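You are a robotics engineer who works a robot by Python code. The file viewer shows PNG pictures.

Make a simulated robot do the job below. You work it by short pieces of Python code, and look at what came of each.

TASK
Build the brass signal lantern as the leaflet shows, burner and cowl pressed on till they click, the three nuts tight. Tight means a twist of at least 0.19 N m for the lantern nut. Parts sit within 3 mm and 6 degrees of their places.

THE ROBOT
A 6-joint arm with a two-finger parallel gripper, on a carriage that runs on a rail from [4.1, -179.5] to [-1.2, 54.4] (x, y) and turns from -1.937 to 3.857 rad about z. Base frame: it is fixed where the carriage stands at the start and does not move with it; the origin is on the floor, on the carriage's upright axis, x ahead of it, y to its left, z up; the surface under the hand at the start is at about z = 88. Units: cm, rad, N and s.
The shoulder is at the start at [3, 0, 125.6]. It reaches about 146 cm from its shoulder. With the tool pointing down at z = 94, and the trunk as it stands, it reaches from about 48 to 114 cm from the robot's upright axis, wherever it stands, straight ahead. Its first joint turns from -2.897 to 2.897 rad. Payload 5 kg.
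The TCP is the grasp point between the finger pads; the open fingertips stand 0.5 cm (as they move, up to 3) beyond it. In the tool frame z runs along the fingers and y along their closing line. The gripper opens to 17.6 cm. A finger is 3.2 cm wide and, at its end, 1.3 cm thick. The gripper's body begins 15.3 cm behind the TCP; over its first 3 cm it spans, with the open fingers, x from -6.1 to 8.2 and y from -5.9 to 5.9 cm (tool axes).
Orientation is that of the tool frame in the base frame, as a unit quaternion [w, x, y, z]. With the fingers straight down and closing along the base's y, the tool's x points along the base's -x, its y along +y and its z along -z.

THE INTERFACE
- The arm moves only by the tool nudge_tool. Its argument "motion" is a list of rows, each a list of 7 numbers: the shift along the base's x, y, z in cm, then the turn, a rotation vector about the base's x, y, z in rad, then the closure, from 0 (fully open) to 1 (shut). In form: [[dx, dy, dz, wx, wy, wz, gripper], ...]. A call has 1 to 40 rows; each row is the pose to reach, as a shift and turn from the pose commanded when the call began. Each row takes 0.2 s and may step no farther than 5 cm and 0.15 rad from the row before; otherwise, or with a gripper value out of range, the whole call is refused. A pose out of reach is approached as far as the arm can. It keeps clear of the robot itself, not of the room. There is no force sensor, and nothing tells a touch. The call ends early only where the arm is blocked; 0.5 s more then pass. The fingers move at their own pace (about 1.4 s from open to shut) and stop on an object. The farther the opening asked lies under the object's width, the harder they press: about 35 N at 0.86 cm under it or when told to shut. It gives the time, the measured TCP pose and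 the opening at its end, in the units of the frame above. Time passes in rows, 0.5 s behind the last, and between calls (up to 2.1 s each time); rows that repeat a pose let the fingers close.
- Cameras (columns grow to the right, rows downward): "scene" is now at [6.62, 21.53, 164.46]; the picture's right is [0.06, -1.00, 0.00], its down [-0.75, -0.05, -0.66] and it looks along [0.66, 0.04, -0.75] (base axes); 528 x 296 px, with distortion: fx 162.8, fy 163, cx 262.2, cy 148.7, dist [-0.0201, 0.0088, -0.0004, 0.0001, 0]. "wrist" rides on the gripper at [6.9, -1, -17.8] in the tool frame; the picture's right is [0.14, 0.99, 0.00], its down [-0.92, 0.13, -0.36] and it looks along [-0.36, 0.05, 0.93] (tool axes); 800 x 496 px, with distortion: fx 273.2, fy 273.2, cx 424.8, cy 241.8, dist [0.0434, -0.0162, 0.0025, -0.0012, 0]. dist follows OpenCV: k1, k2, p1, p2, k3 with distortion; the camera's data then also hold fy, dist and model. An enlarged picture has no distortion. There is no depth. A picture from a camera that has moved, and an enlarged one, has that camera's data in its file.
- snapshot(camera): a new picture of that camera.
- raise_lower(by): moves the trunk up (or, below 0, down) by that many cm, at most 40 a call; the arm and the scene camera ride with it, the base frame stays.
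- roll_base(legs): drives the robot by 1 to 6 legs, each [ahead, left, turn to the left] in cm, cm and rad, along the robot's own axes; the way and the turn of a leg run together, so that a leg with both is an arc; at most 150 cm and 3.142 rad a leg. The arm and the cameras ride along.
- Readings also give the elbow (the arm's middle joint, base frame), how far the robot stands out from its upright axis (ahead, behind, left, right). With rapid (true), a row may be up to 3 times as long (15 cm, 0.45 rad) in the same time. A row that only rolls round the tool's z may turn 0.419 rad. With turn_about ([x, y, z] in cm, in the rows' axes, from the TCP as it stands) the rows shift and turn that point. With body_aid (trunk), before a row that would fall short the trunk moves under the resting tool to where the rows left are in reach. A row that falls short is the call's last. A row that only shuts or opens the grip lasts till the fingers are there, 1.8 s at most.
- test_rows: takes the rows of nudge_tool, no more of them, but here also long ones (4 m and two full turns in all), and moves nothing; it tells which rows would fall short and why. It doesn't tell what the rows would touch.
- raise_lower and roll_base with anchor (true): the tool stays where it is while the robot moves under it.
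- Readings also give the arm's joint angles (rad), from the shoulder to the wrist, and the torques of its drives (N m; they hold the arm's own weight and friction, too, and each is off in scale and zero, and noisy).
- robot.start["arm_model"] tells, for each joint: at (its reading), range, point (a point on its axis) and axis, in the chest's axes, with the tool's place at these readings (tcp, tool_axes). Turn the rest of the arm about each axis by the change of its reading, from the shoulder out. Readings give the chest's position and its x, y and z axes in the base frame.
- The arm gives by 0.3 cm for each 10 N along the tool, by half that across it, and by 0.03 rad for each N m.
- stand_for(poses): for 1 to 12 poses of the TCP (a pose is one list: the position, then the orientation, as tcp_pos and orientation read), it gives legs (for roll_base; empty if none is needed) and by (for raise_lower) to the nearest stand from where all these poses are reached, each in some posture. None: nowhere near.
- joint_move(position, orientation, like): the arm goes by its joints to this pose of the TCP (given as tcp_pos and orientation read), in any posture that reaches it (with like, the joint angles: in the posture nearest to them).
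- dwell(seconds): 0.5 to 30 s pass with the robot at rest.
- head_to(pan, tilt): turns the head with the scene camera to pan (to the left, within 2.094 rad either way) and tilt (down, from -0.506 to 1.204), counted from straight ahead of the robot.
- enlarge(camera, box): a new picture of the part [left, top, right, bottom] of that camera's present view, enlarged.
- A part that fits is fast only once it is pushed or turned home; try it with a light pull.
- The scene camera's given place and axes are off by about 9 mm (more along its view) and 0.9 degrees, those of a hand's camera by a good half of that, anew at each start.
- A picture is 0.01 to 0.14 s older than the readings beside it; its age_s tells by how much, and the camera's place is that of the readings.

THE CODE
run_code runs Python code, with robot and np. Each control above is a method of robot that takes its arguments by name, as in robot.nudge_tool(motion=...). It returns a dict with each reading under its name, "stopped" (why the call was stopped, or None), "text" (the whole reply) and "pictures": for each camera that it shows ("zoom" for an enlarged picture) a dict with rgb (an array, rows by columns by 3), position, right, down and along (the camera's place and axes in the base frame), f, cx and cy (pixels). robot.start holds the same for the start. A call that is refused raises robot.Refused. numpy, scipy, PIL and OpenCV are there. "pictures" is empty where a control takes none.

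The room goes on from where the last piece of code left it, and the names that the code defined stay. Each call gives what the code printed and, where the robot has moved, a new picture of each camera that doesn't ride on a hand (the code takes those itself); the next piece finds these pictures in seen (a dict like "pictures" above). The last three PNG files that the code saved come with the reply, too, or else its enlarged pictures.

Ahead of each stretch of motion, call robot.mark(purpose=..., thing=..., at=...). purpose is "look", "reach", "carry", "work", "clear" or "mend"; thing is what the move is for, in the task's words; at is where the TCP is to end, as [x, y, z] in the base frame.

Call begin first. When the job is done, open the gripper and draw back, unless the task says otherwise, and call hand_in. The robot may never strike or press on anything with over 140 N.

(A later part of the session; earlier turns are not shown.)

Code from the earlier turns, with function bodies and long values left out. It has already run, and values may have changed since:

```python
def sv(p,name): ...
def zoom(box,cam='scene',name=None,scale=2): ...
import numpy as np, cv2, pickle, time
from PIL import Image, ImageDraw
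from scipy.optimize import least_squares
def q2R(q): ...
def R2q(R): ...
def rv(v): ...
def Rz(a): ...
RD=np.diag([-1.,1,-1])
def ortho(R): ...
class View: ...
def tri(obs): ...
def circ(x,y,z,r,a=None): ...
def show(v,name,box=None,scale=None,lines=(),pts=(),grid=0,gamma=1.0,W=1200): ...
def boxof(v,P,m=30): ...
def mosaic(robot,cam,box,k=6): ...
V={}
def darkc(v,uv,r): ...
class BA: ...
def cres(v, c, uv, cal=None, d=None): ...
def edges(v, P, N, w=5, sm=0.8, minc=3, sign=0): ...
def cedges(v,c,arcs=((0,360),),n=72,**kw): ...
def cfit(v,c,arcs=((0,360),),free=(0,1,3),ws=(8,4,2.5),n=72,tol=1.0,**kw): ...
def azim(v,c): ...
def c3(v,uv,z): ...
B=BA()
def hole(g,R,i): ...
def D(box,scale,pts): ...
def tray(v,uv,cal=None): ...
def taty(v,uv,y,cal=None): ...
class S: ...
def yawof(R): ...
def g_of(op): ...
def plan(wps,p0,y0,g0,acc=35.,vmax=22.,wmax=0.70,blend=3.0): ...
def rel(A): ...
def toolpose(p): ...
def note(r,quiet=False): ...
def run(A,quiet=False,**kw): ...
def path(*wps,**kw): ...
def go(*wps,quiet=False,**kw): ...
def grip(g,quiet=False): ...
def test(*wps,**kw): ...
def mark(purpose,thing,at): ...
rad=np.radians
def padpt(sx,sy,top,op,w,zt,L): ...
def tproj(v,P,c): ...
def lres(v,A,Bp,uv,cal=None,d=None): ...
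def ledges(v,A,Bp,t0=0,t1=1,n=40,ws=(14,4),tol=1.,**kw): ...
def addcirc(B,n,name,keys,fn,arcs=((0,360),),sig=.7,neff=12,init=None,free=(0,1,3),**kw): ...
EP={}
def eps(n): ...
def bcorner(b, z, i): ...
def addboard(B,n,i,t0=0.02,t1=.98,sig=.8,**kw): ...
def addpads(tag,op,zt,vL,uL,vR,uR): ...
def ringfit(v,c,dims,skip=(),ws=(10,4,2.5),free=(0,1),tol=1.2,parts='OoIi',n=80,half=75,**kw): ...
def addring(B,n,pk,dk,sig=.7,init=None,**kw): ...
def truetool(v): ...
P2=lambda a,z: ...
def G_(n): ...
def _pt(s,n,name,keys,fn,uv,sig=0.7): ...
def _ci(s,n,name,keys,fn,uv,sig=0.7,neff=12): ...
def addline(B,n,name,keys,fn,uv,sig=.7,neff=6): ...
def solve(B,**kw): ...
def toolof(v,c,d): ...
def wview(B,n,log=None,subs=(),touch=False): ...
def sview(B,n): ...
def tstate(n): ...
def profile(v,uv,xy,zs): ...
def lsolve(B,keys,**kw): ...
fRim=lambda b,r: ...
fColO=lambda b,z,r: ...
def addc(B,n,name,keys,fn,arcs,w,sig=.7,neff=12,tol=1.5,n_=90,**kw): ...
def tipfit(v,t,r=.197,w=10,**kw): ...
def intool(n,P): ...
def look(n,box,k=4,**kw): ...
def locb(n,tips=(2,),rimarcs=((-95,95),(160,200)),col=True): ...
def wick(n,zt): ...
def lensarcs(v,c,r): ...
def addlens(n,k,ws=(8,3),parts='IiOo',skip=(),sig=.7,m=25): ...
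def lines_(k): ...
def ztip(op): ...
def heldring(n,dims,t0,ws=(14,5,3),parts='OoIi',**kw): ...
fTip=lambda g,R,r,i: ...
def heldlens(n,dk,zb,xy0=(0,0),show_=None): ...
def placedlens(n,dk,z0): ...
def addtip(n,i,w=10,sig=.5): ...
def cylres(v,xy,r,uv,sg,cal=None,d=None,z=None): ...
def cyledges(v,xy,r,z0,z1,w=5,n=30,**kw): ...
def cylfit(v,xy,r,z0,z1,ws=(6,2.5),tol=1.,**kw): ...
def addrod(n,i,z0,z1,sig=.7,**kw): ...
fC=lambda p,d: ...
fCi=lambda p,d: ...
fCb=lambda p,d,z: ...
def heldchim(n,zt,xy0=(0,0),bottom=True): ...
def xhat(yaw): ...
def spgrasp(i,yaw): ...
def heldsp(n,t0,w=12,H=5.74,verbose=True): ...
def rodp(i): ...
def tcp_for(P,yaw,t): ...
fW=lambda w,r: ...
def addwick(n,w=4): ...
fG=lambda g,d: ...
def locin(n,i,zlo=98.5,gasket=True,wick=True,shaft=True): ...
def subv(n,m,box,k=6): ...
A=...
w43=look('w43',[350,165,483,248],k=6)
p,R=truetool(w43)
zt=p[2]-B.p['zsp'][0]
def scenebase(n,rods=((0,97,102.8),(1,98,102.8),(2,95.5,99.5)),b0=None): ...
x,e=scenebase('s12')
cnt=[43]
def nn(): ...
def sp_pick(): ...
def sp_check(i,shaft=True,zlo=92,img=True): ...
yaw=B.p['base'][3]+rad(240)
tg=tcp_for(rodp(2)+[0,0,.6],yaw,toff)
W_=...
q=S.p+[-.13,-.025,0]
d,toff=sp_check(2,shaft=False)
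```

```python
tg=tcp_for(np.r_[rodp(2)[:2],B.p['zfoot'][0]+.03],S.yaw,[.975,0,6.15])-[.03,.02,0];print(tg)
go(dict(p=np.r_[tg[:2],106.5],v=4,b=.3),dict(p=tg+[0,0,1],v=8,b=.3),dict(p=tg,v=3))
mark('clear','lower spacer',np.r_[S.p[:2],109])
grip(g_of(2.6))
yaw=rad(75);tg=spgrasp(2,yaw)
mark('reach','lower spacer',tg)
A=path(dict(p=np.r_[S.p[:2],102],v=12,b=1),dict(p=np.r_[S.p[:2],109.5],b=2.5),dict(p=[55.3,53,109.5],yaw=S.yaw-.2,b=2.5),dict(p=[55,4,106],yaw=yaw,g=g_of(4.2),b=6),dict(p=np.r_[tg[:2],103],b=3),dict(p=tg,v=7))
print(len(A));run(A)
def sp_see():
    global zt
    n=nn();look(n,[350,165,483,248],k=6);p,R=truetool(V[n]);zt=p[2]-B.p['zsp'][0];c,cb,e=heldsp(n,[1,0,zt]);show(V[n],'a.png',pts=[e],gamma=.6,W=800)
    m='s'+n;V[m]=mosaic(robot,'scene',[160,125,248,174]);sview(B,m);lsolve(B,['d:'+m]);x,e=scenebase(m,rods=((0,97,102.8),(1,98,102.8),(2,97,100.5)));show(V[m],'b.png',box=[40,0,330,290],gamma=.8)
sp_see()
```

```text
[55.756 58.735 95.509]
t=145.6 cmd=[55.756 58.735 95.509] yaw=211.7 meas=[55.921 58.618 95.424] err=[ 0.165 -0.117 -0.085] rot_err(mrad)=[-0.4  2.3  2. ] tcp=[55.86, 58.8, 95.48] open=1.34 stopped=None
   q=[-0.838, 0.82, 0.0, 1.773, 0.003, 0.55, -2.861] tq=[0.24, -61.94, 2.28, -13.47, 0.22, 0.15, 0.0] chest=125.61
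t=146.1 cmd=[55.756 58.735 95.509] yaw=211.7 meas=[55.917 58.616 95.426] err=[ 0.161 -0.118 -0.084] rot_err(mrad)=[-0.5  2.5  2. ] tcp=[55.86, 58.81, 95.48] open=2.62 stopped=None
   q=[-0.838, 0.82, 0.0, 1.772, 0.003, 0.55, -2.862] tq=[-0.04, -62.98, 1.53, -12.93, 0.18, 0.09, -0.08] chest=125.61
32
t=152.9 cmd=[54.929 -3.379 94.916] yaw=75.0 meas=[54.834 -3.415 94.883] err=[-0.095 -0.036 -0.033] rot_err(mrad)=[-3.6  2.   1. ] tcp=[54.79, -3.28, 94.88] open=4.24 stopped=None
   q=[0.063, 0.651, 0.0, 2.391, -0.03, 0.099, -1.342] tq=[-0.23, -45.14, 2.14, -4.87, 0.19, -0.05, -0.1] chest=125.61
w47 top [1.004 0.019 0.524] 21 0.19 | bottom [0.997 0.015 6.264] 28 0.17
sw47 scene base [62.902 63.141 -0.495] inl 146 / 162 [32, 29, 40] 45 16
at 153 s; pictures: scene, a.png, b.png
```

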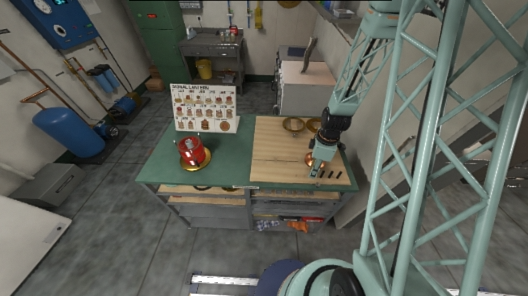

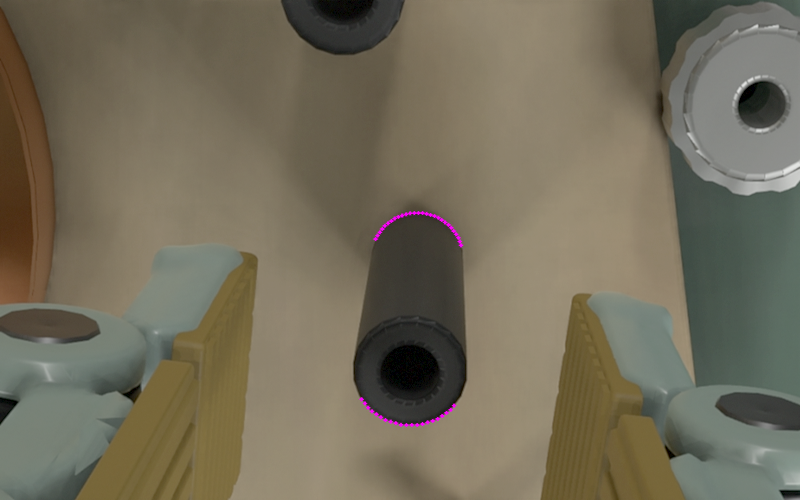

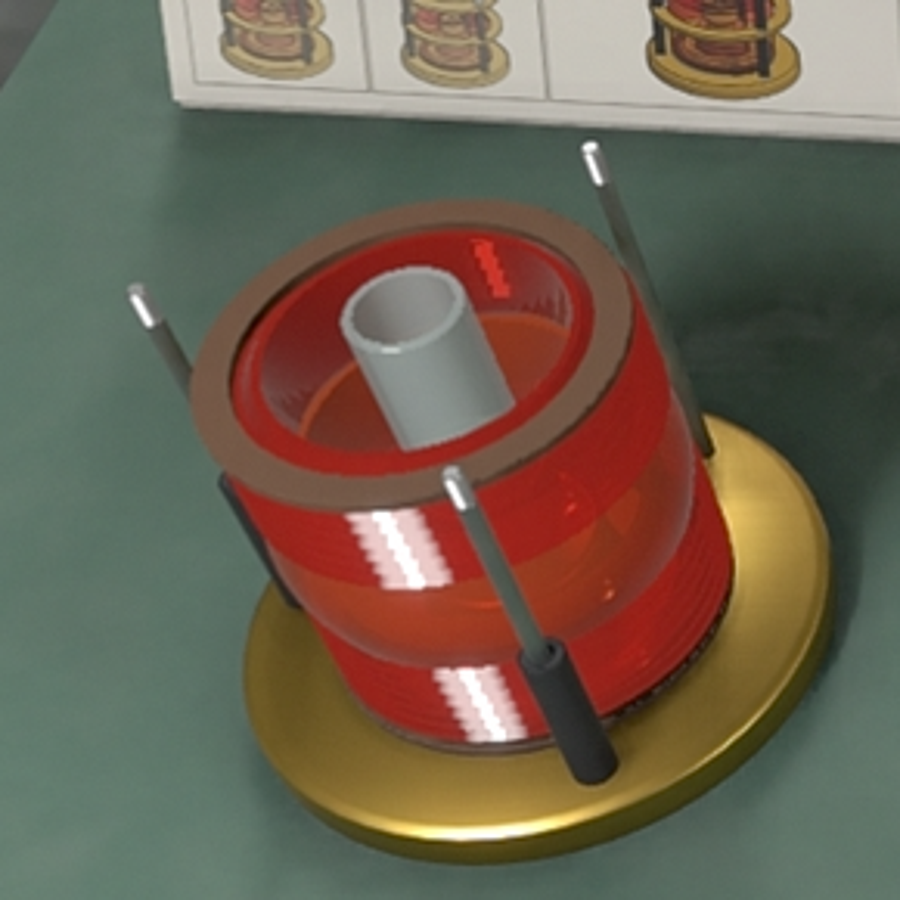

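```python
subv('w47','w47n',[430,140,563,222])
toff=sp_pick()
yaw=B.p['base'][3];tg=tcp_for(rodp(0)+[0,0,.6],yaw,toff);print(tg,np.degrees(yaw))
mark('carry','lower spacer',np.r_[tg[:2],95.5])
go(dict(p=S.p+[0,0,7.5],v=14,b=3),dict(p=[64,33,112.5],yaw=rad(15),b=10),dict(p=np.r_[tg[:2],112.8],yaw=yaw,b=2),dict(p=tg,v=5))
d,toff=sp_check(0)
```

```text
t=153.9 cmd=[54.929 -3.379 94.916] yaw=75.0 meas=[54.858 -3.407 94.873] err=[-0.071 -0.028 -0.043] rot_err(mrad)=[-3.7  1.3  0.9] tcp=[54.81, -3.27, 94.87] open=1.36 stopped=None
   q=[0.061, 0.651, 0.0, 2.393, -0.03, 0.099, -1.342] tq=[0.68, -46.02, 2.24, -5.49, 0.07, 0.1, -0.03] chest=125.61
w48 top [ 1.013 -0.013  0.524] 22 0.19 | bottom [ 1.011 -0.003  6.264] 28 0.18
[ 70.313  59.172 110.04 ] -28.292055591079194
t=159.0 cmd=[ 70.313  59.172 110.04 ] yaw=-28.3 meas=[ 70.156  59.274 110.178] err=[-0.157  0.102  0.138] rot_err(mrad)=[-1.4 -0.7  4.8] tcp=[70.31, 59.34, 110.03] open=1.33 stopped=None
   q=[-0.723, 0.792, 0.0, 1.424, -0.002, 0.927, 1.215] tq=[0.72, -65.98, 1.92, -18.57, 0.14, -0.05, -0.04] chest=125.61
  w49 tip1: shift [-0.005 -0.017] r 0.1967 40 0.07 ok
  w49 tip2: shift [ 0.006 -0.038] r 0.1976 40 0.05 ok
  w49 gT: 68/74 shift [-0.003  0.001  0.005]
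  w49 wick shift [-0.009  0.015] 30 0.22
  w49 rod0: shift [-0.001 -0.002] r 0.303 24 22 0.08 ok
w49 true [ 70.241  59.315 110.081] true-cmd [-0.072  0.143  0.041] rot mrad [-3.2 -2.7  3.3] | read-cmd [-0.003  0.168 -0.01 ]
w49c top [ 0.983 -0.009  0.524] 22 0.4 | bottom [ 1.049 -0.033  6.264] 18 0.41
bottom-rod [-0.105  0.111  0.637] top-rod [-0.051  0.12   6.377]
at 159 s; pictures: scene, a.png
```

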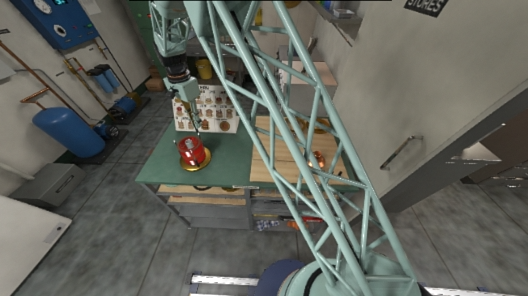

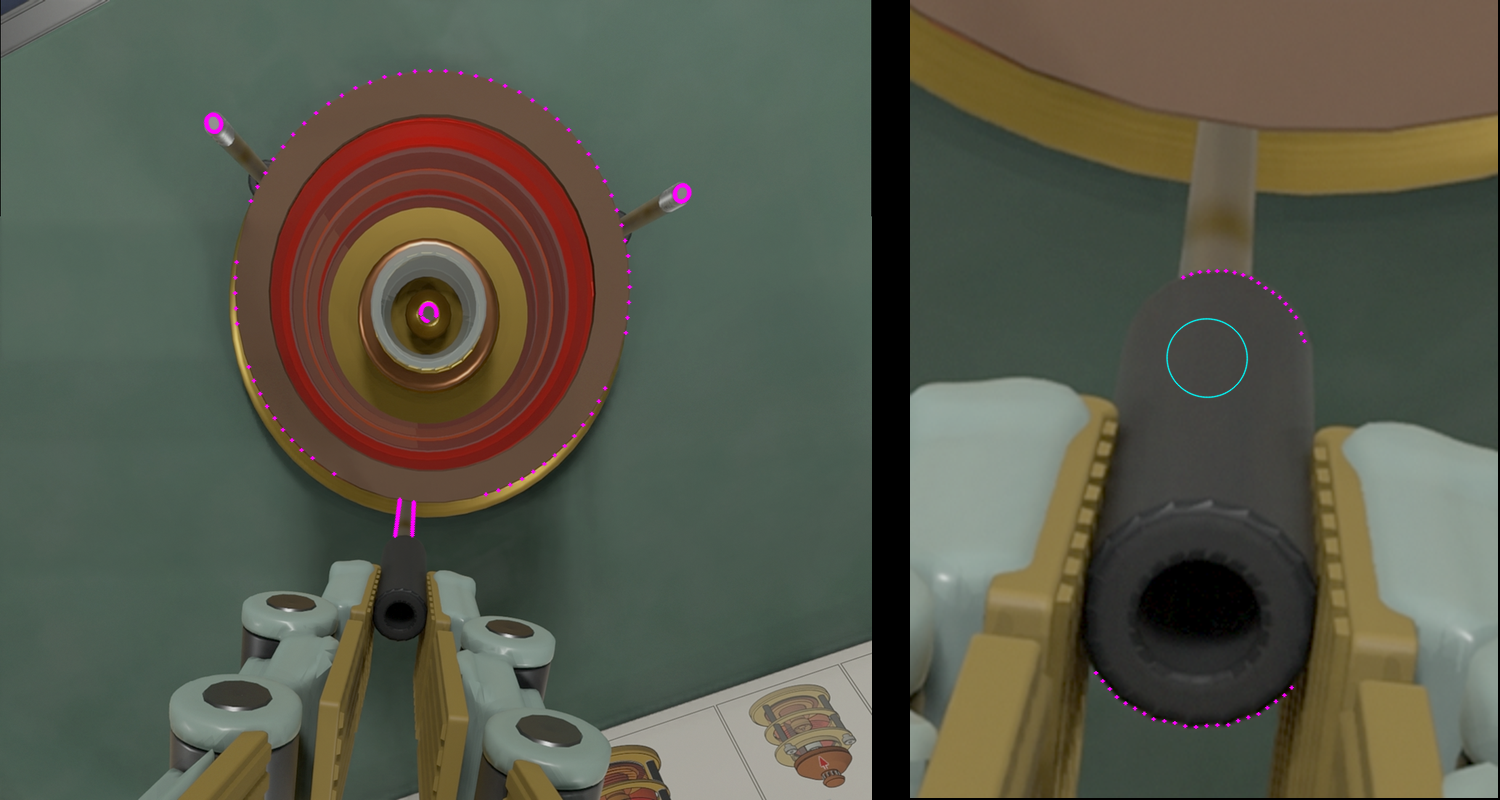

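```python
q=S.p+[.045,-.04,0]
go(dict(p=q+[0,0,-.2],v=1.5,b=.05),dict(p=q+[0,0,-2.4],v=2.5))
d,toff=sp_check(0,shaft=False)
```

```text
t=160.4 cmd=[ 70.358  59.132 107.64 ] yaw=-28.3 meas=[ 70.316  59.201 107.543] err=[-0.042  0.069 -0.098] rot_err(mrad)=[-7.3  0.8  3.7] tcp=[70.31, 59.25, 107.57] open=1.33 stopped=None
   q=[-0.723, 0.813, 0.0, 1.435, -0.005, 0.897, 1.216] tq=[-1.02, -67.06, 1.38, -18.13, 0.53, -0.16, 0.08] chest=125.61
  w50 tip1: shift [ 0.008 -0.043] r 0.1971 40 0.07 ok
  w50 tip2: shift [ 0.006 -0.038] r 0.1981 40 0.06 ok
  w50 gT: 73/76 shift [-0.002 -0.001  0.004]
  w50 wick shift [-0.011  0.008] 32 0.21
w50 true [ 70.314  59.262 107.594] true-cmd [-0.044  0.13  -0.046] rot mrad [-6.8 -1.2  3.3] | read-cmd [-0.048  0.118 -0.07 ]
w50c top [ 0.986 -0.01   0.524] 22 0.4 | bottom [ 1.04  -0.035  6.264] 18 0.48
bottom-rod [-0.035  0.03  -1.85 ] top-rod [0.018 0.065 3.89 ]
at 160 s; pictures: scene, a.png
```

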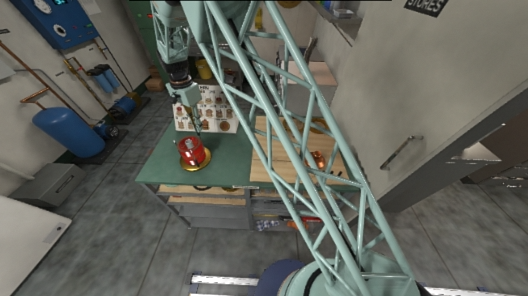

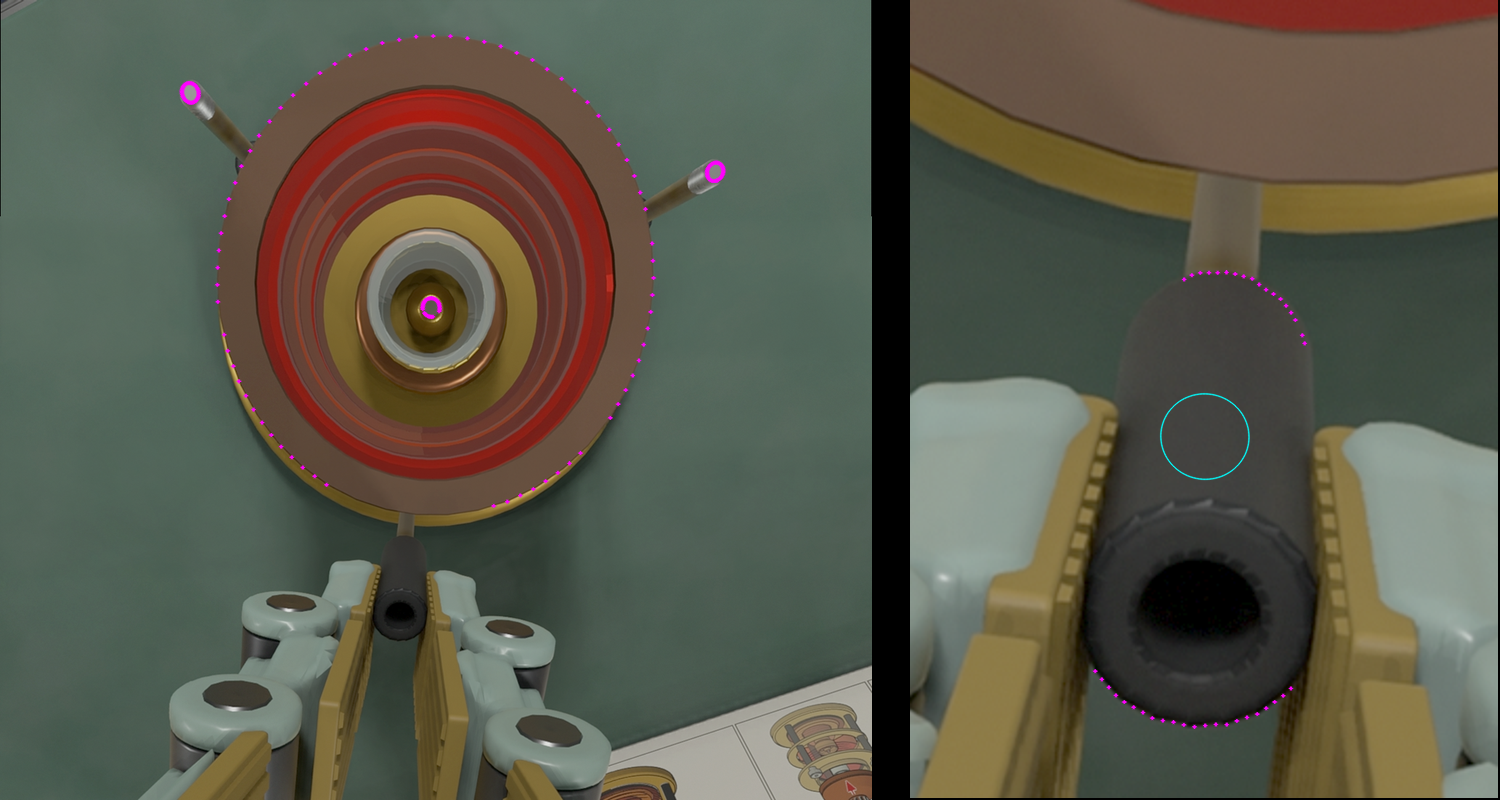

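```python
tg=tcp_for(np.r_[rodp(0)[:2],B.p['zfoot'][0]+.03],S.yaw,[1.01,-.015,6.26])+[.02,-.04,0];print(tg)
go(dict(p=np.r_[tg[:2],106.5],v=4,b=.3),dict(p=tg+[0,0,1],v=8,b=.3),dict(p=tg,v=3))
mark('clear','lower spacer',np.r_[S.p[:2],109])
grip(g_of(2.6))
solve(B);g=B.p['guard'].copy();print(g);yaw=g[3]+rad(60)
mark('reach','guard ring',[g[0],g[1],90.6])
A=path(dict(p=np.r_[S.p[:2],102],v=12,b=1),dict(p=np.r_[S.p[:2],109.5],b=2.5),dict(p=[71,52,109.5],yaw=S.yaw+.15,b=3),dict(p=[78,25,108],yaw=rad(20),g=0,b=8),dict(p=[g[0],g[1],101],yaw=yaw,b=4),dict(p=[g[0],g[1],92.2],v=8))
print(len(A));run(A)
n=nn();v=look(n,[270,100,570,345]);show(v,'a.png',lines=[circ(*g[:3],8.29),circ(*g[:3],6.49)],pts=[[hole(g,B.p['Rrod'],i) for i in range(3)]],gamma=.7);sv(S.w,'w.png');print(n)
```

```text
[70.338 59.143 95.619]
t=162.9 cmd=[70.338 59.143 95.619] yaw=-28.3 meas=[70.344 59.256 95.601] err=[ 0.006  0.113 -0.019] rot_err(mrad)=[-1.3 -1.2  4.8] tcp=[70.35, 59.14, 95.57] open=1.33 stopped=None
   q=[-0.723, 0.932, 0.0, 1.473, -0.003, 0.738, 1.215] tq=[0.45, -69.02, 1.61, -15.76, 0.3, -0.15, 0.06] chest=125.61
t=163.4 cmd=[70.338 59.143 95.619] yaw=-28.3 meas=[70.352 59.251 95.613] err=[ 0.013  0.107 -0.006] rot_err(mrad)=[-1.  -1.6  4.7] tcp=[70.36, 59.14, 95.58] open=2.65 stopped=None
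   q=[-0.723, 0.93, 0.0, 1.475, -0.003, 0.737, 1.215] tq=[0.44, -69.39, 1.28, -15.34, 0.24, 0.07, 0.0] chest=125.61
cost 564.2 its 3
[96.522  3.13  90.487  0.023]
27
t=169.4 cmd=[96.522  3.13  92.2  ] yaw=61.3 meas=[96.475  3.191 92.272] err=[-0.046  0.061  0.072] rot_err(mrad)=[ 0.6 -3.3 -1.2] tcp=[96.54, 3.36, 92.21] open=17.56 stopped=None
   q=[-0.035, 1.012, 0.0, 1.36, 0.002, 0.768, -1.033] tq=[0.04, -73.35, 1.65, -15.66, 0.11, -0.1, 0.03] chest=125.61
w51
at 169 s; pictures: scene, a.png, w.png
```

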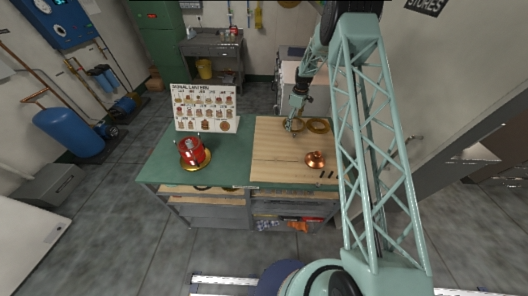

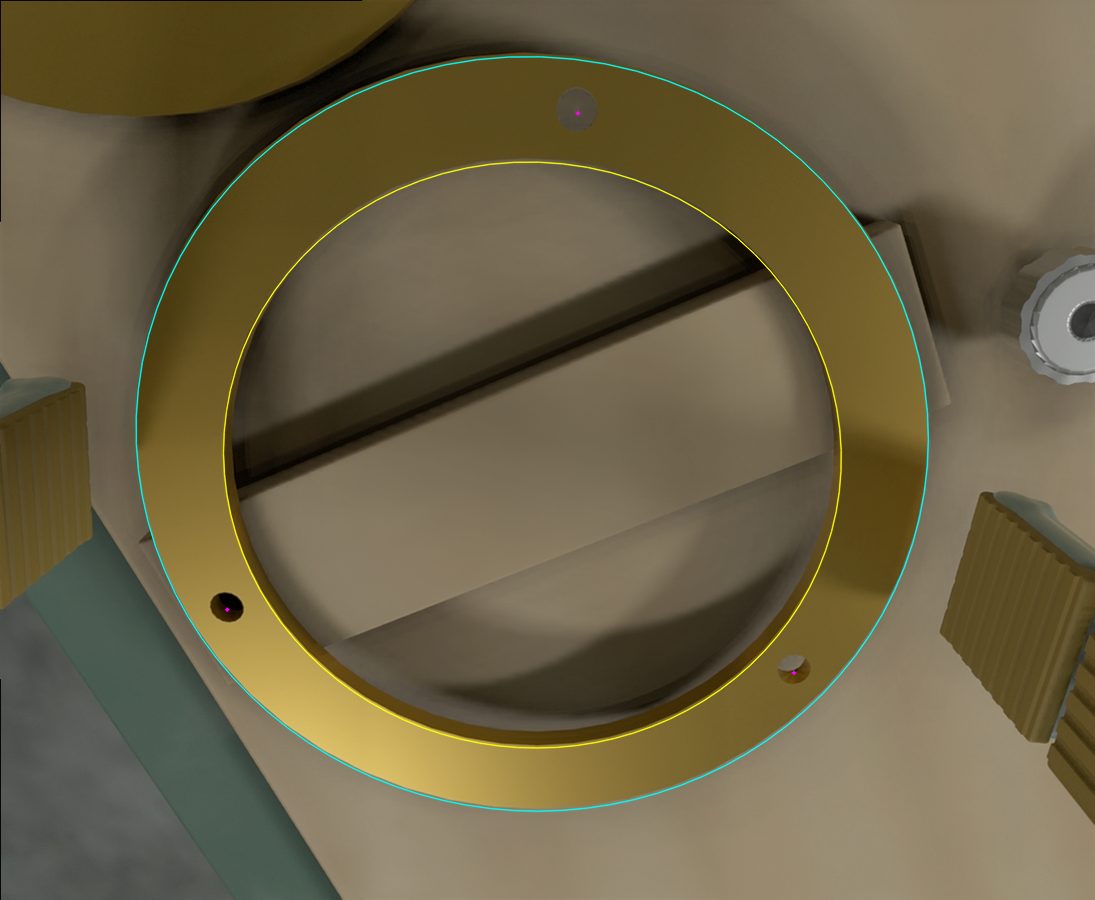

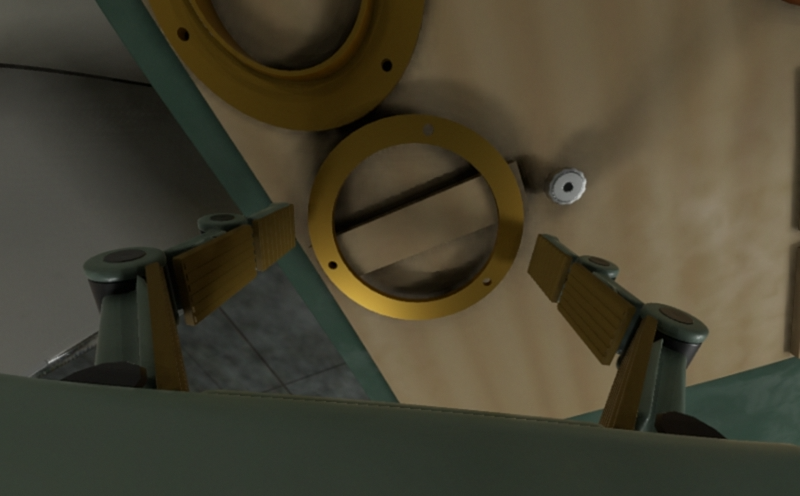

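```python
B.par('rhole',[.37])
def addholes(n,pk,idxs=(0,1,2),w=6):
    v=V[n]
    for i in idxs:
        t=hole(B.p[pk],B.p['Rrod'],i);u=v.proj(t)
        if not(25<u[0]<v.img.shape[1]-25 and 25<u[1]<v.img.shape[0]-25): continue
        c,e,rms=cfit(v,np.r_[t,B.p['rhole']],ws=(w,3,2),n=40,free=(0,1),minc=1.5,tol=.8);print(' ',n,pk,i,c[:2]-t[:2],len(e),round(rms,2))
        if len(e)>18: B.ci(n,f'{pk}h{i}',[pk,'Rrod','rhole'],lambda g,R,r,i=i:np.r_[hole(g,R,i),r],e,.6,10);EP.setdefault(n,{})[f'{pk}h{i}']=e
addholes('w51','guard',w=7);lsolve(B,['d:w51']);addring(B,'w51','guard','guarddim',ws=(3,2.5),sig=1,parts='Oi')
subv('w51','w51t',[150,0,450,140],k=3);addholes('w51t','top',w=8);subv('w51','w51n',[500,145,633,228])
V['w27a'].d=V['w27'].d;addholes('w27a','top',w=8);addholes('w27a','guard',w=8)
solve(B);B.pr('guard','top','rhole','Rrod','zb');B.rep(2.8,'w');p,R=tstate('w51');print(intool('w51',B.p['guard']))
print(B.p['guard'][2]-B.p['guarddim'][2],p[2]-ztip(17.56))
show(V['w51'],'a.png',pts=eps('w51'),gamma=.7);show(V['w51t'],'b.png',pts=eps('w51t'),gamma=.6,grid=100)
```

```text
w51 guard 0 [-0.021 -0.051] 40 0.22
  w51 guard 1 [-0.03  -0.081] 40 0.2
  w51 guard 2 [-0.004 -0.076] 38 0.39
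w51 guard [96.521  3.137 90.487] [-0.     0.007  0.   ] {'O': (77, -0.6), 'i': (56, -0.2)}
  w51t top 0 [-0.009  0.043] 40 0.13
  w51t top 1 [0.011 0.031] 40 0.18
  w27a top 0 [0.044 0.119] 4 0.19
  w27a top 1 [-0.086 -0.089] 40 0.14
  w27a top 2 [-0.088 -0.067] 34 0.13
  w27a guard 2 [-0.088 -0.115] 40 0.2
cost 582.6 its 3
Rrod [7.399] +- [0.005]
guard [96.513  3.107 90.481  0.023] +- [0.035 0.027 0.13  0.001]
top [ 97.912 -14.364  89.282   0.023] +- [0.041 0.032 0.13  0.001]
zboard [88.645] +- [0.13]
guarddim [8.288 6.49  0.599] +- [0.009 0.01  0.019]
rhole [0.37] +- [0.001]
w51 true [96.521  3.31  92.247] true-cmd [-0.001  0.18   0.047] rot mrad [ 0.9 -3.  -2.2] | read-cmd [0.018 0.23  0.01 ]
[ 0.185 -0.087  1.765]
89.88175265780575 91.67725908779752
at 169 s; pictures: a.png, b.png
```

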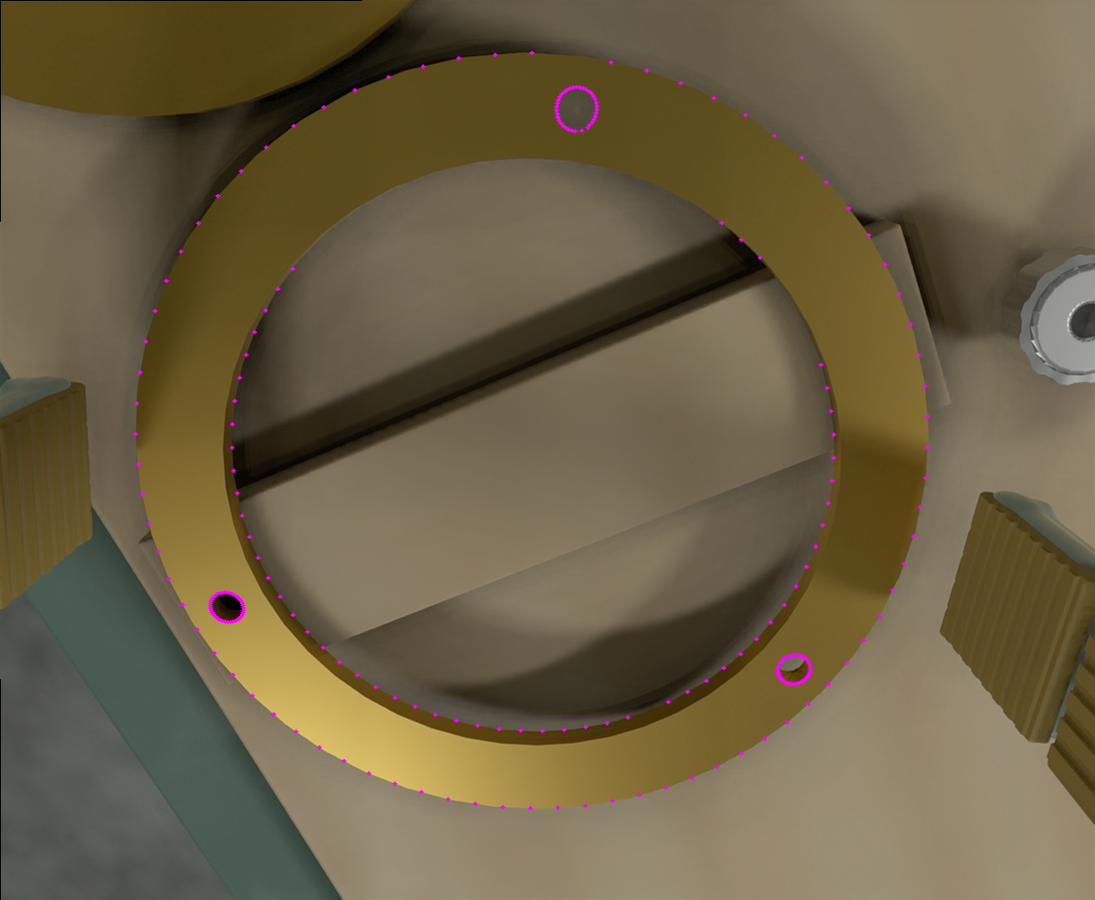

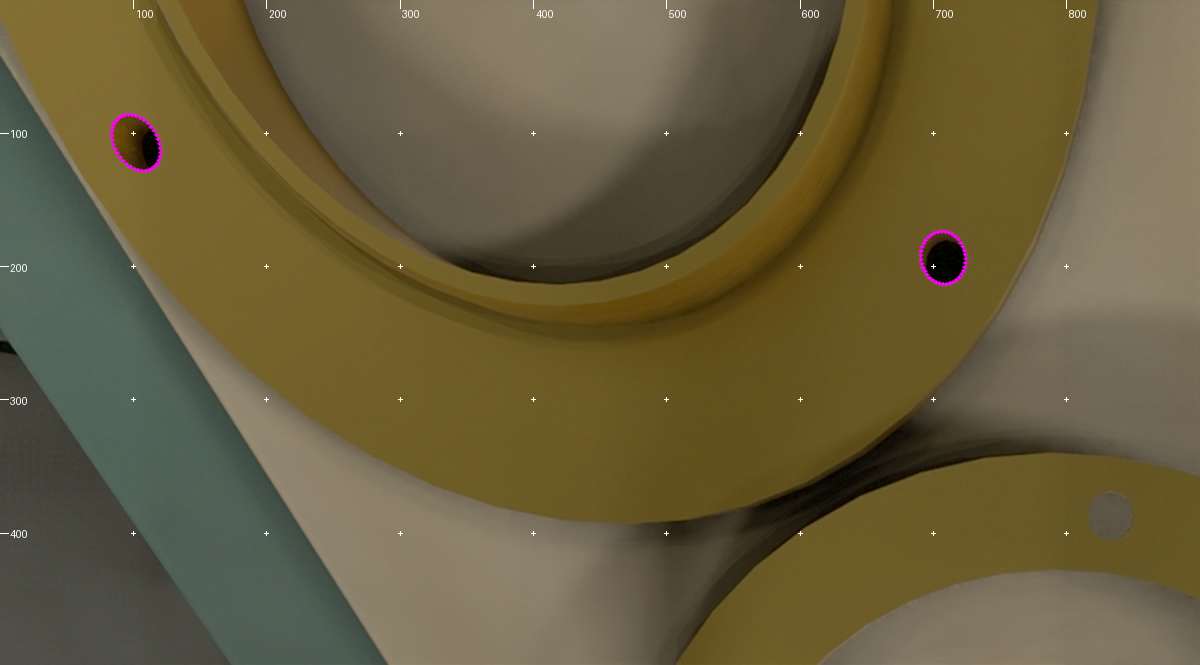

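```python
go(dict(p=S.p+[-.01,-.14,-.5],v=3,b=.2),dict(p=np.r_[S.p[:2]+[-.01,-.14],90.45],v=3))
n=nn();v=look(n,[270,100,570,345]);addholes(n,'guard',w=9);lsolve(B,['d:'+n]);tstate(n);t=intool(n,B.p['guard']);print(t)
assert np.abs(t[:2]).max()<.25
grip(0.12)
n=nn();v=look(n,[270,100,570,345],touch=True);sv(S.w,'w.png')
def heldplate(n,t0,ang0,w=8,idxs=(0,1,2),r=None):
    """three holes of a held plate; t0 = top centre in the tool frame, ang0 = angle of hole 0 in the tool's x-y plane. Returns [x,y,z,ang,tiltx,tilty] in the tool frame."""
    v=V[n];p,R=truetool(v);Rr=B.p['Rrod'][0];r=B.p['rhole'][0];E=[]
    def H(x,i): return x[:3]+rv([x[4],x[5],0])@np.array([Rr*np.cos(x[3]-i*2*np.pi/3),Rr*np.sin(x[3]-i*2*np.pi/3),0])
    x=np.r_[t0,ang0,0,0] if len(t0)==3 else np.array(t0,float)
    for i in idxs:
        c,e,rms=cfit(v,np.r_[p+R@H(x,i),r],ws=(w,3,2),n=40,free=(0,1),minc=1.5,tol=.8)
        if len(e)>15: E.append((i,e))
    x0=x.copy()
    f=lambda x:np.concatenate([cres(v,np.r_[p+R@H(x,i),r],e)/.3*np.sqrt(10/len(e)) for i,e in E]+[(x[4:]-x0[4:])/.006,[(x[2]-x0[2])/.1]])
    x=least_squares(f,x,loss='soft_l1').x;Hs=np.array([p+R@H(x,i) for i in range(3)])
    print(n,'plate in tool',np.round(x,4),'holes',[(i,len(e)) for i,e in E],'res',round(float(np.sqrt((f(x)**2).sum())),2));return x,Hs,np.concatenate([e for i,e in E])
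p,R=truetool(v);h0=intool(n,hole(B.p['guard'],B.p['Rrod'],0))-intool(n,B.p['guard']);XP,Hs,e=heldplate(n,[t[0],0,t[2]],np.arctan2(h0[1],h0[0]));print(np.degrees(XP[3]))
show(v,'a.png',pts=[e],gamma=.7)
```

```text
t=170.6 cmd=[96.512  2.99  90.45 ] yaw=61.3 meas=[96.362  3.14  90.513] err=[-0.15   0.15   0.063] rot_err(mrad)=[ 1.6 -1.  -1. ] tcp=[96.5, 3.22, 90.46] open=17.56 stopped=None
   q=[-0.033, 1.03, 0.0, 1.361, 0.0, 0.747, -1.035] tq=[0.29, -73.15, 2.09, -15.63, 0.11, -0.09, 0.07] chest=125.61
  w52 guard 0 [0.022 0.027] 40 0.19
  w52 guard 1 [0.019 0.008] 40 0.19
  w52 guard 2 [0.04  0.011] 36 0.43
w52 true [96.434  3.138 90.483] true-cmd [-0.078  0.148  0.033] rot mrad [ 1.9 -3.  -2. ] | read-cmd [-0.012  0.23   0.01 ]
[-0.011 -0.085  0.002]
t=171.4 cmd=[96.512  2.99  90.45 ] yaw=61.3 meas=[96.435  3.02  90.549] err=[-0.077  0.03   0.099] rot_err(mrad)=[-2.  -5.   0.6] tcp=[96.52, 3.21, 90.48] open=16.58 stopped=None
   q=[-0.035, 1.03, 0.0, 1.363, -0.003, 0.745, -1.031] tq=[-0.45, -71.74, 2.19, -15.2, 0.41, 0.5, 0.0] chest=125.61
w53 plate in tool [-0.017 -0.02  -0.029 -2.097 -0.005  0.017] holes [(0, 40), (1, 40), (2, 38)] res 4.98
-120.13945127192467
at 171 s; pictures: scene, w.png, a.png
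```

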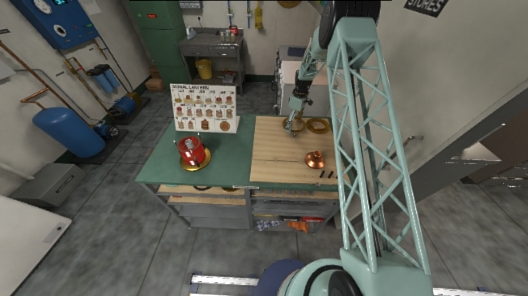

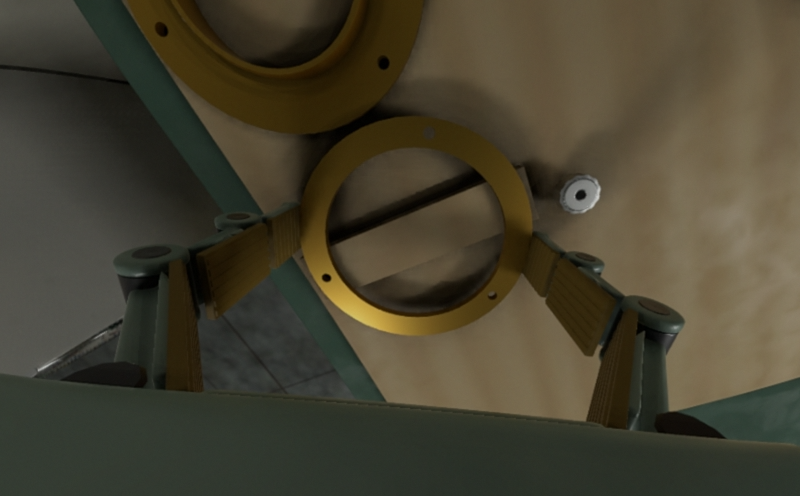

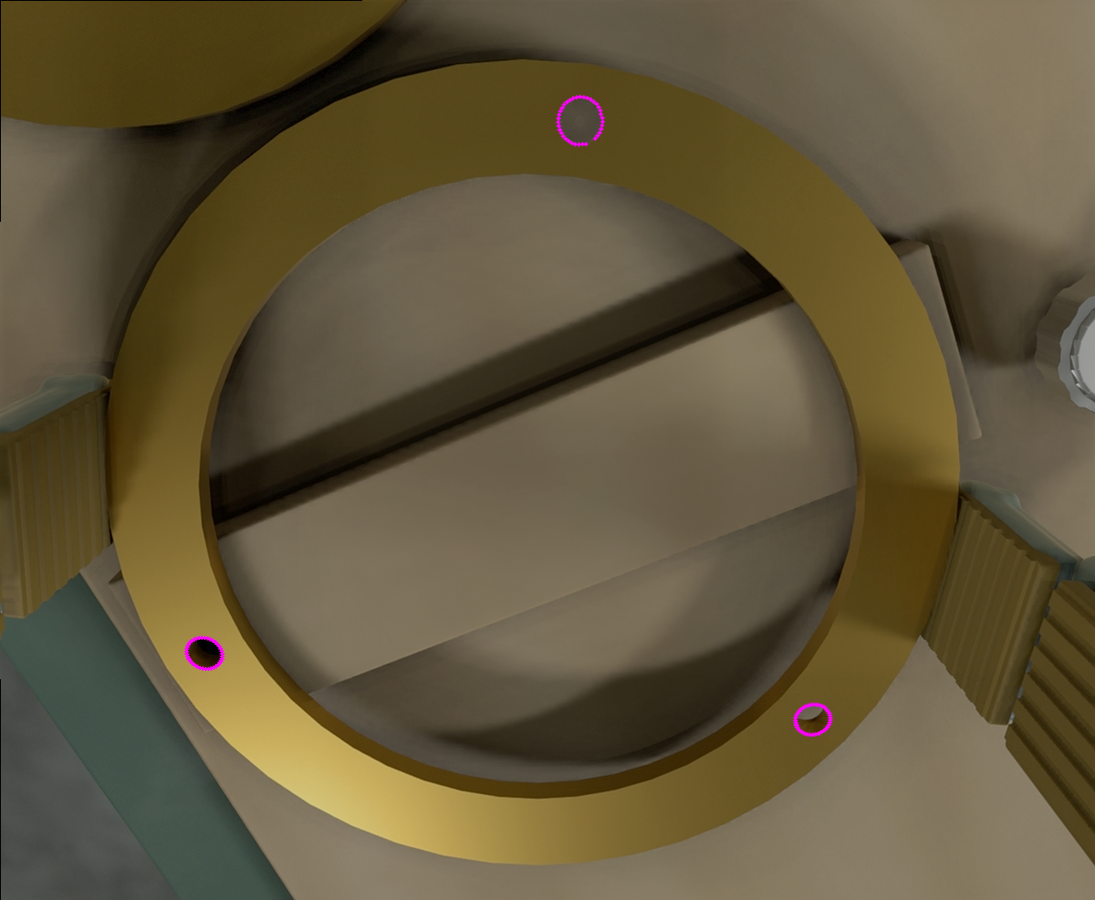

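```python
b=B.p['base']
def plate_target(XP,z):
    # hole 2 (towards the camera) goes on rod 2
    a_tool=XP[3]-2*2*np.pi/3
    a_tool=(a_tool+np.pi)%(2*np.pi)-np.pi
    yaw=b[3]+4*np.pi/3-np.pi+a_tool
    return tcp_for([b[0],b[1],z],yaw,XP[:3]),yaw
tg,yaw=plate_target(XP,b[2]+.6+.6);print(tg,np.degrees(yaw))
print([np.round(tg+Rz(yaw)@RD@(XP[:3]+7.399*np.array([np.cos(XP[3]-i*2*np.pi/3),np.sin(XP[3]-i*2*np.pi/3),0]))-rodp(i),3) for i in range(3)])
mark('carry','guard ring',np.r_[tg[:2],95.7])
go(dict(p=S.p+[0,0,7],v=10,b=3.5),dict(p=[72,28,108],yaw=rad(45),b=10),dict(p=np.r_[tg[:2],108],yaw=yaw,b=2),dict(p=tg,v=4),vmax=20,acc=25)
n=nn();v=look(n,[280,80,560,345],k=5);print(n)
XP,Hs,e=heldplate(n,XP,None)
show(v,'a.png',pts=[e,[rodp(i) for i in range(3)]],lines=[circ(*B.p['gT'],5.03),circ(*B.p['gT'],6.07)],gamma=.7)
```

```text
[ 62.878  63.145 104.375] 31.563910246504197
[array([ 0. , -0. ,  1.2]), array([-0. ,  0. ,  1.2]), array([-0. , -0. ,  1.2])]
t=177.5 cmd=[ 62.878  63.145 104.375] yaw=31.6 meas=[ 62.958  63.235 104.392] err=[0.08  0.09  0.017] rot_err(mrad)=[-1.1 -3.1 -1.2] tcp=[63.01, 63.27, 104.18] open=16.58 stopped=None
   q=[-0.813, 0.812, 0.0, 1.529, -0.005, 0.801, 0.269] tq=[1.04, -68.88, 1.5, -17.64, 0.27, 0.07, 0.02] chest=125.61
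w54
w54 plate in tool [-0.022 -0.017  0.012 -2.097 -0.005  0.009] holes [(0, 40), (1, 40), (2, 31)] res 4.69
at 177 s; pictures: scene, a.png
```

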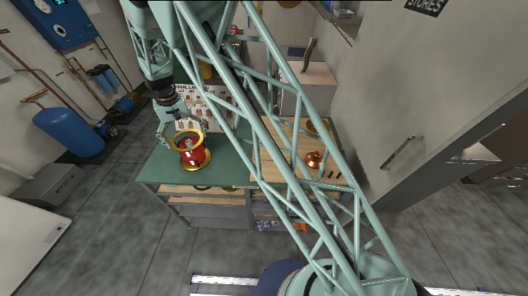

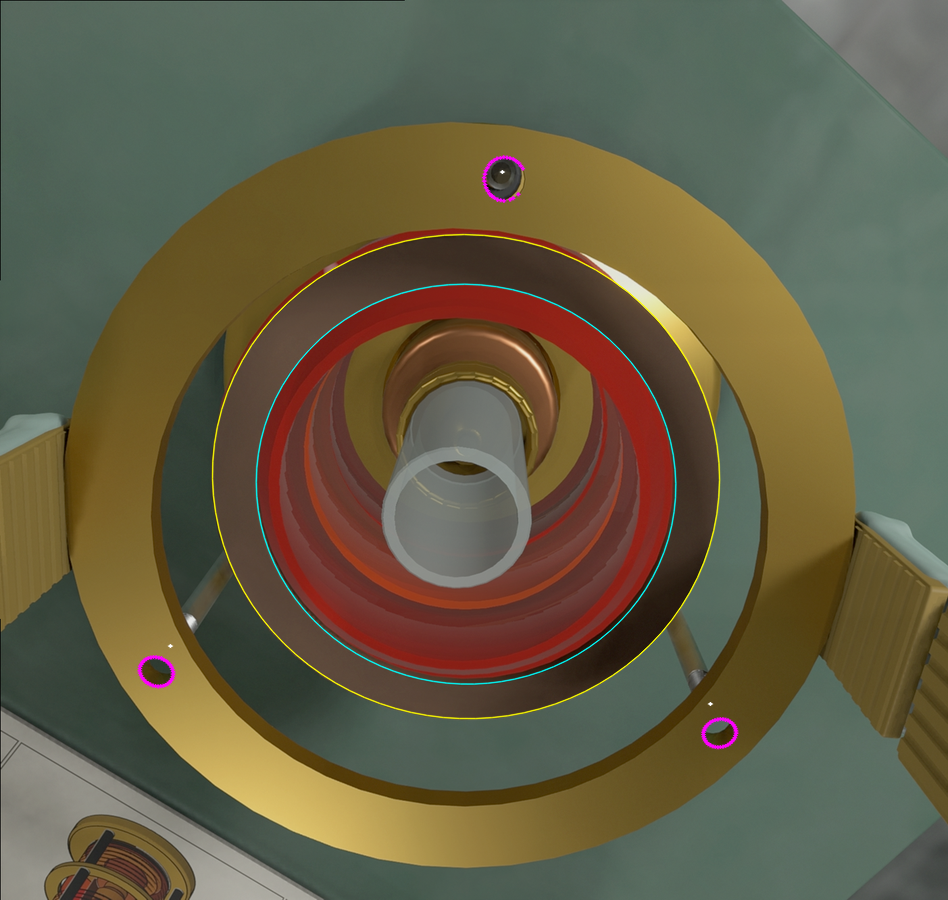

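```python
def locplate(n,zr=(98,101.3),gasket=True):
    addtip(n,2,8)
    if gasket: addring(B,n,'gT','gdim',ws=(5,3),sig=1,parts='OI',tol=2)
    lsolve(B,['d:'+n]);addrod(n,0,*zr,ws=(4,2));addrod(n,1,*zr,ws=(4,2));lsolve(B,['d:'+n]);B.rep(2.8,n+'|');return tstate(n)
def plate_err(Hs):
    d=Hs-np.array([rodp(i) for i in range(3)]);m=d.mean(0);b=B.p['base']
    rot=np.mean([((rodp(i)-b[:3])[0]*(d[i]-m)[1]-(rodp(i)-b[:3])[1]*(d[i]-m)[0])/7.4**2 for i in range(3)]);print('holes-rods\n',d,'mean',m,'rot mrad',round(rot*1e3,1));return m,rot
locplate(n);XP,Hs,e=heldplate(n,XP,None,w=3);m,rot=plate_err(Hs)
show(v,'a.png',pts=eps(n),gamma=.7);show(v,'b.png',box=boxof(v,circ(*rodp(2),.7),10),pts=[e],lines=[circ(*rodp(2),.198)],gamma=.7,W=600)
```

```text
w54 tip2: shift [ 0.029 -0.008] r 0.1957 40 0.1 ok
w54 gT [ 62.847  63.165 101.298] [ 0.017 -0.003  0.   ] {'O': (62, 0.1), 'I': (17, 0.1)}
  w54 rod0: shift [ 0.    -0.013] r 0.3 30 25 0.08 ok
  w54 rod1: shift [ 0.008 -0.004] r 0.293 22 27 0.27 ok
w54 true [ 62.942  63.235 104.292] true-cmd [ 0.065  0.09  -0.083] rot mrad [-2.  -3.2 -2.7] | read-cmd [ 0.132  0.125 -0.195]
w54 plate in tool [-0.022 -0.018  0.027 -2.097 -0.005  0.004] holes [(0, 40), (1, 40), (2, 32)] res 4.76
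holes-rods
 [[0.058 0.076 1.041]
 [0.088 0.095 1.061]
 [0.057 0.112 1.082]] mean [0.067 0.094 1.061] rot mrad -2.8
at 177 s; pictures: a.png, b.png
```

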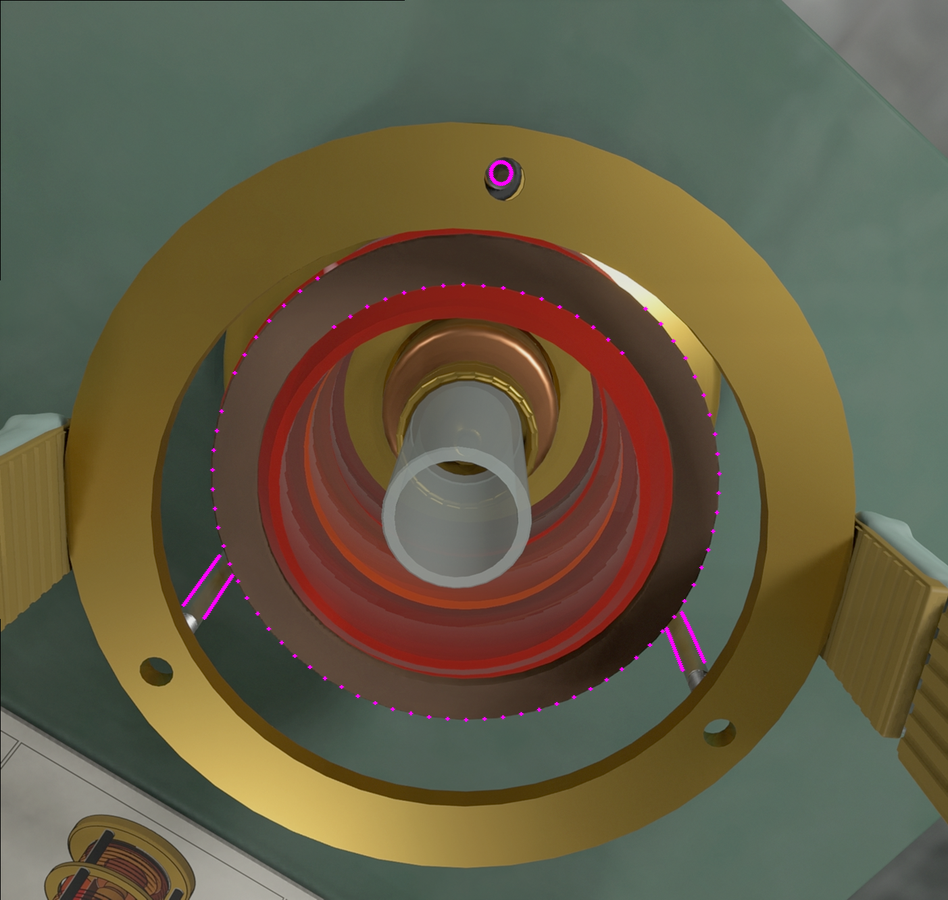

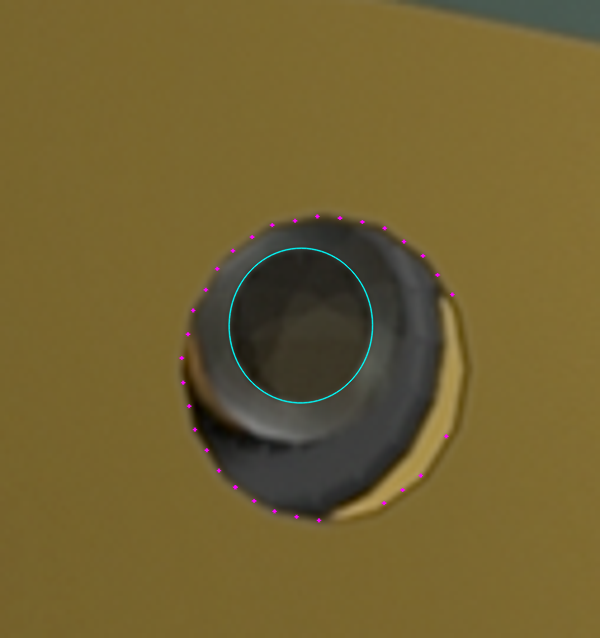

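```python
q=S.p+[-.045,-.06,0]
go(dict(p=q+[0,0,-.12],yaw=S.yaw+.002,v=1,b=.03),dict(p=q+[0,0,-1.7],v=2))
n=nn();v=look(n,[280,80,560,345],k=5,touch=True);print(n)
locplate(n,zr=(98,100.3));XP,Hs,e=heldplate(n,XP,None,w=4);m,rot=plate_err(Hs)
show(v,'a.png',pts=[e]+eps(n),gamma=.7)
```

```text
t=179.1 cmd=[ 62.833  63.085 102.675] yaw=31.7 meas=[ 62.798  63.083 102.716] err=[-0.034 -0.001  0.041] rot_err(mrad)=[-2.3 -4.8 -3.4] tcp=[62.78, 63.24, 102.7] open=16.58 stopped=None
   q=[-0.815, 0.826, 0.0, 1.541, -0.005, 0.775, 0.271] tq=[-1.02, -69.05, 1.49, -17.71, 0.78, 0.11, -0.02] chest=125.61
w55
  w55 tip2: shift [0.005 0.006] r 0.1982 40 0.06 ok
w55 gT [ 62.832  63.187 101.298] [0.002 0.019 0.   ] {'O': (61, 0.3), 'I': (18, 0.3)}
  w55 rod0: shift [ 0.001 -0.015] r 0.301 23 22 0.13 ok
  w55 rod1: shift [ 0.007 -0.004] r 0.294 16 22 0.16 ok
w55 true [ 62.776  63.168 102.683] true-cmd [-0.056  0.084  0.008] rot mrad [-2.1 -4.6 -4.3] | read-cmd [-0.053  0.155  0.025]
w55 plate in tool [-0.038 -0.044  0.043 -2.1   -0.009  0.005] holes [(0, 28), (1, 21), (2, 22)] res 7.95
holes-rods
 [[-0.069  0.018 -0.603]
 [-0.076  0.014 -0.542]
 [-0.069  0.01  -0.545]] mean [-0.071  0.014 -0.564] rot mrad 0.6
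at 179 s; pictures: scene, a.png
```

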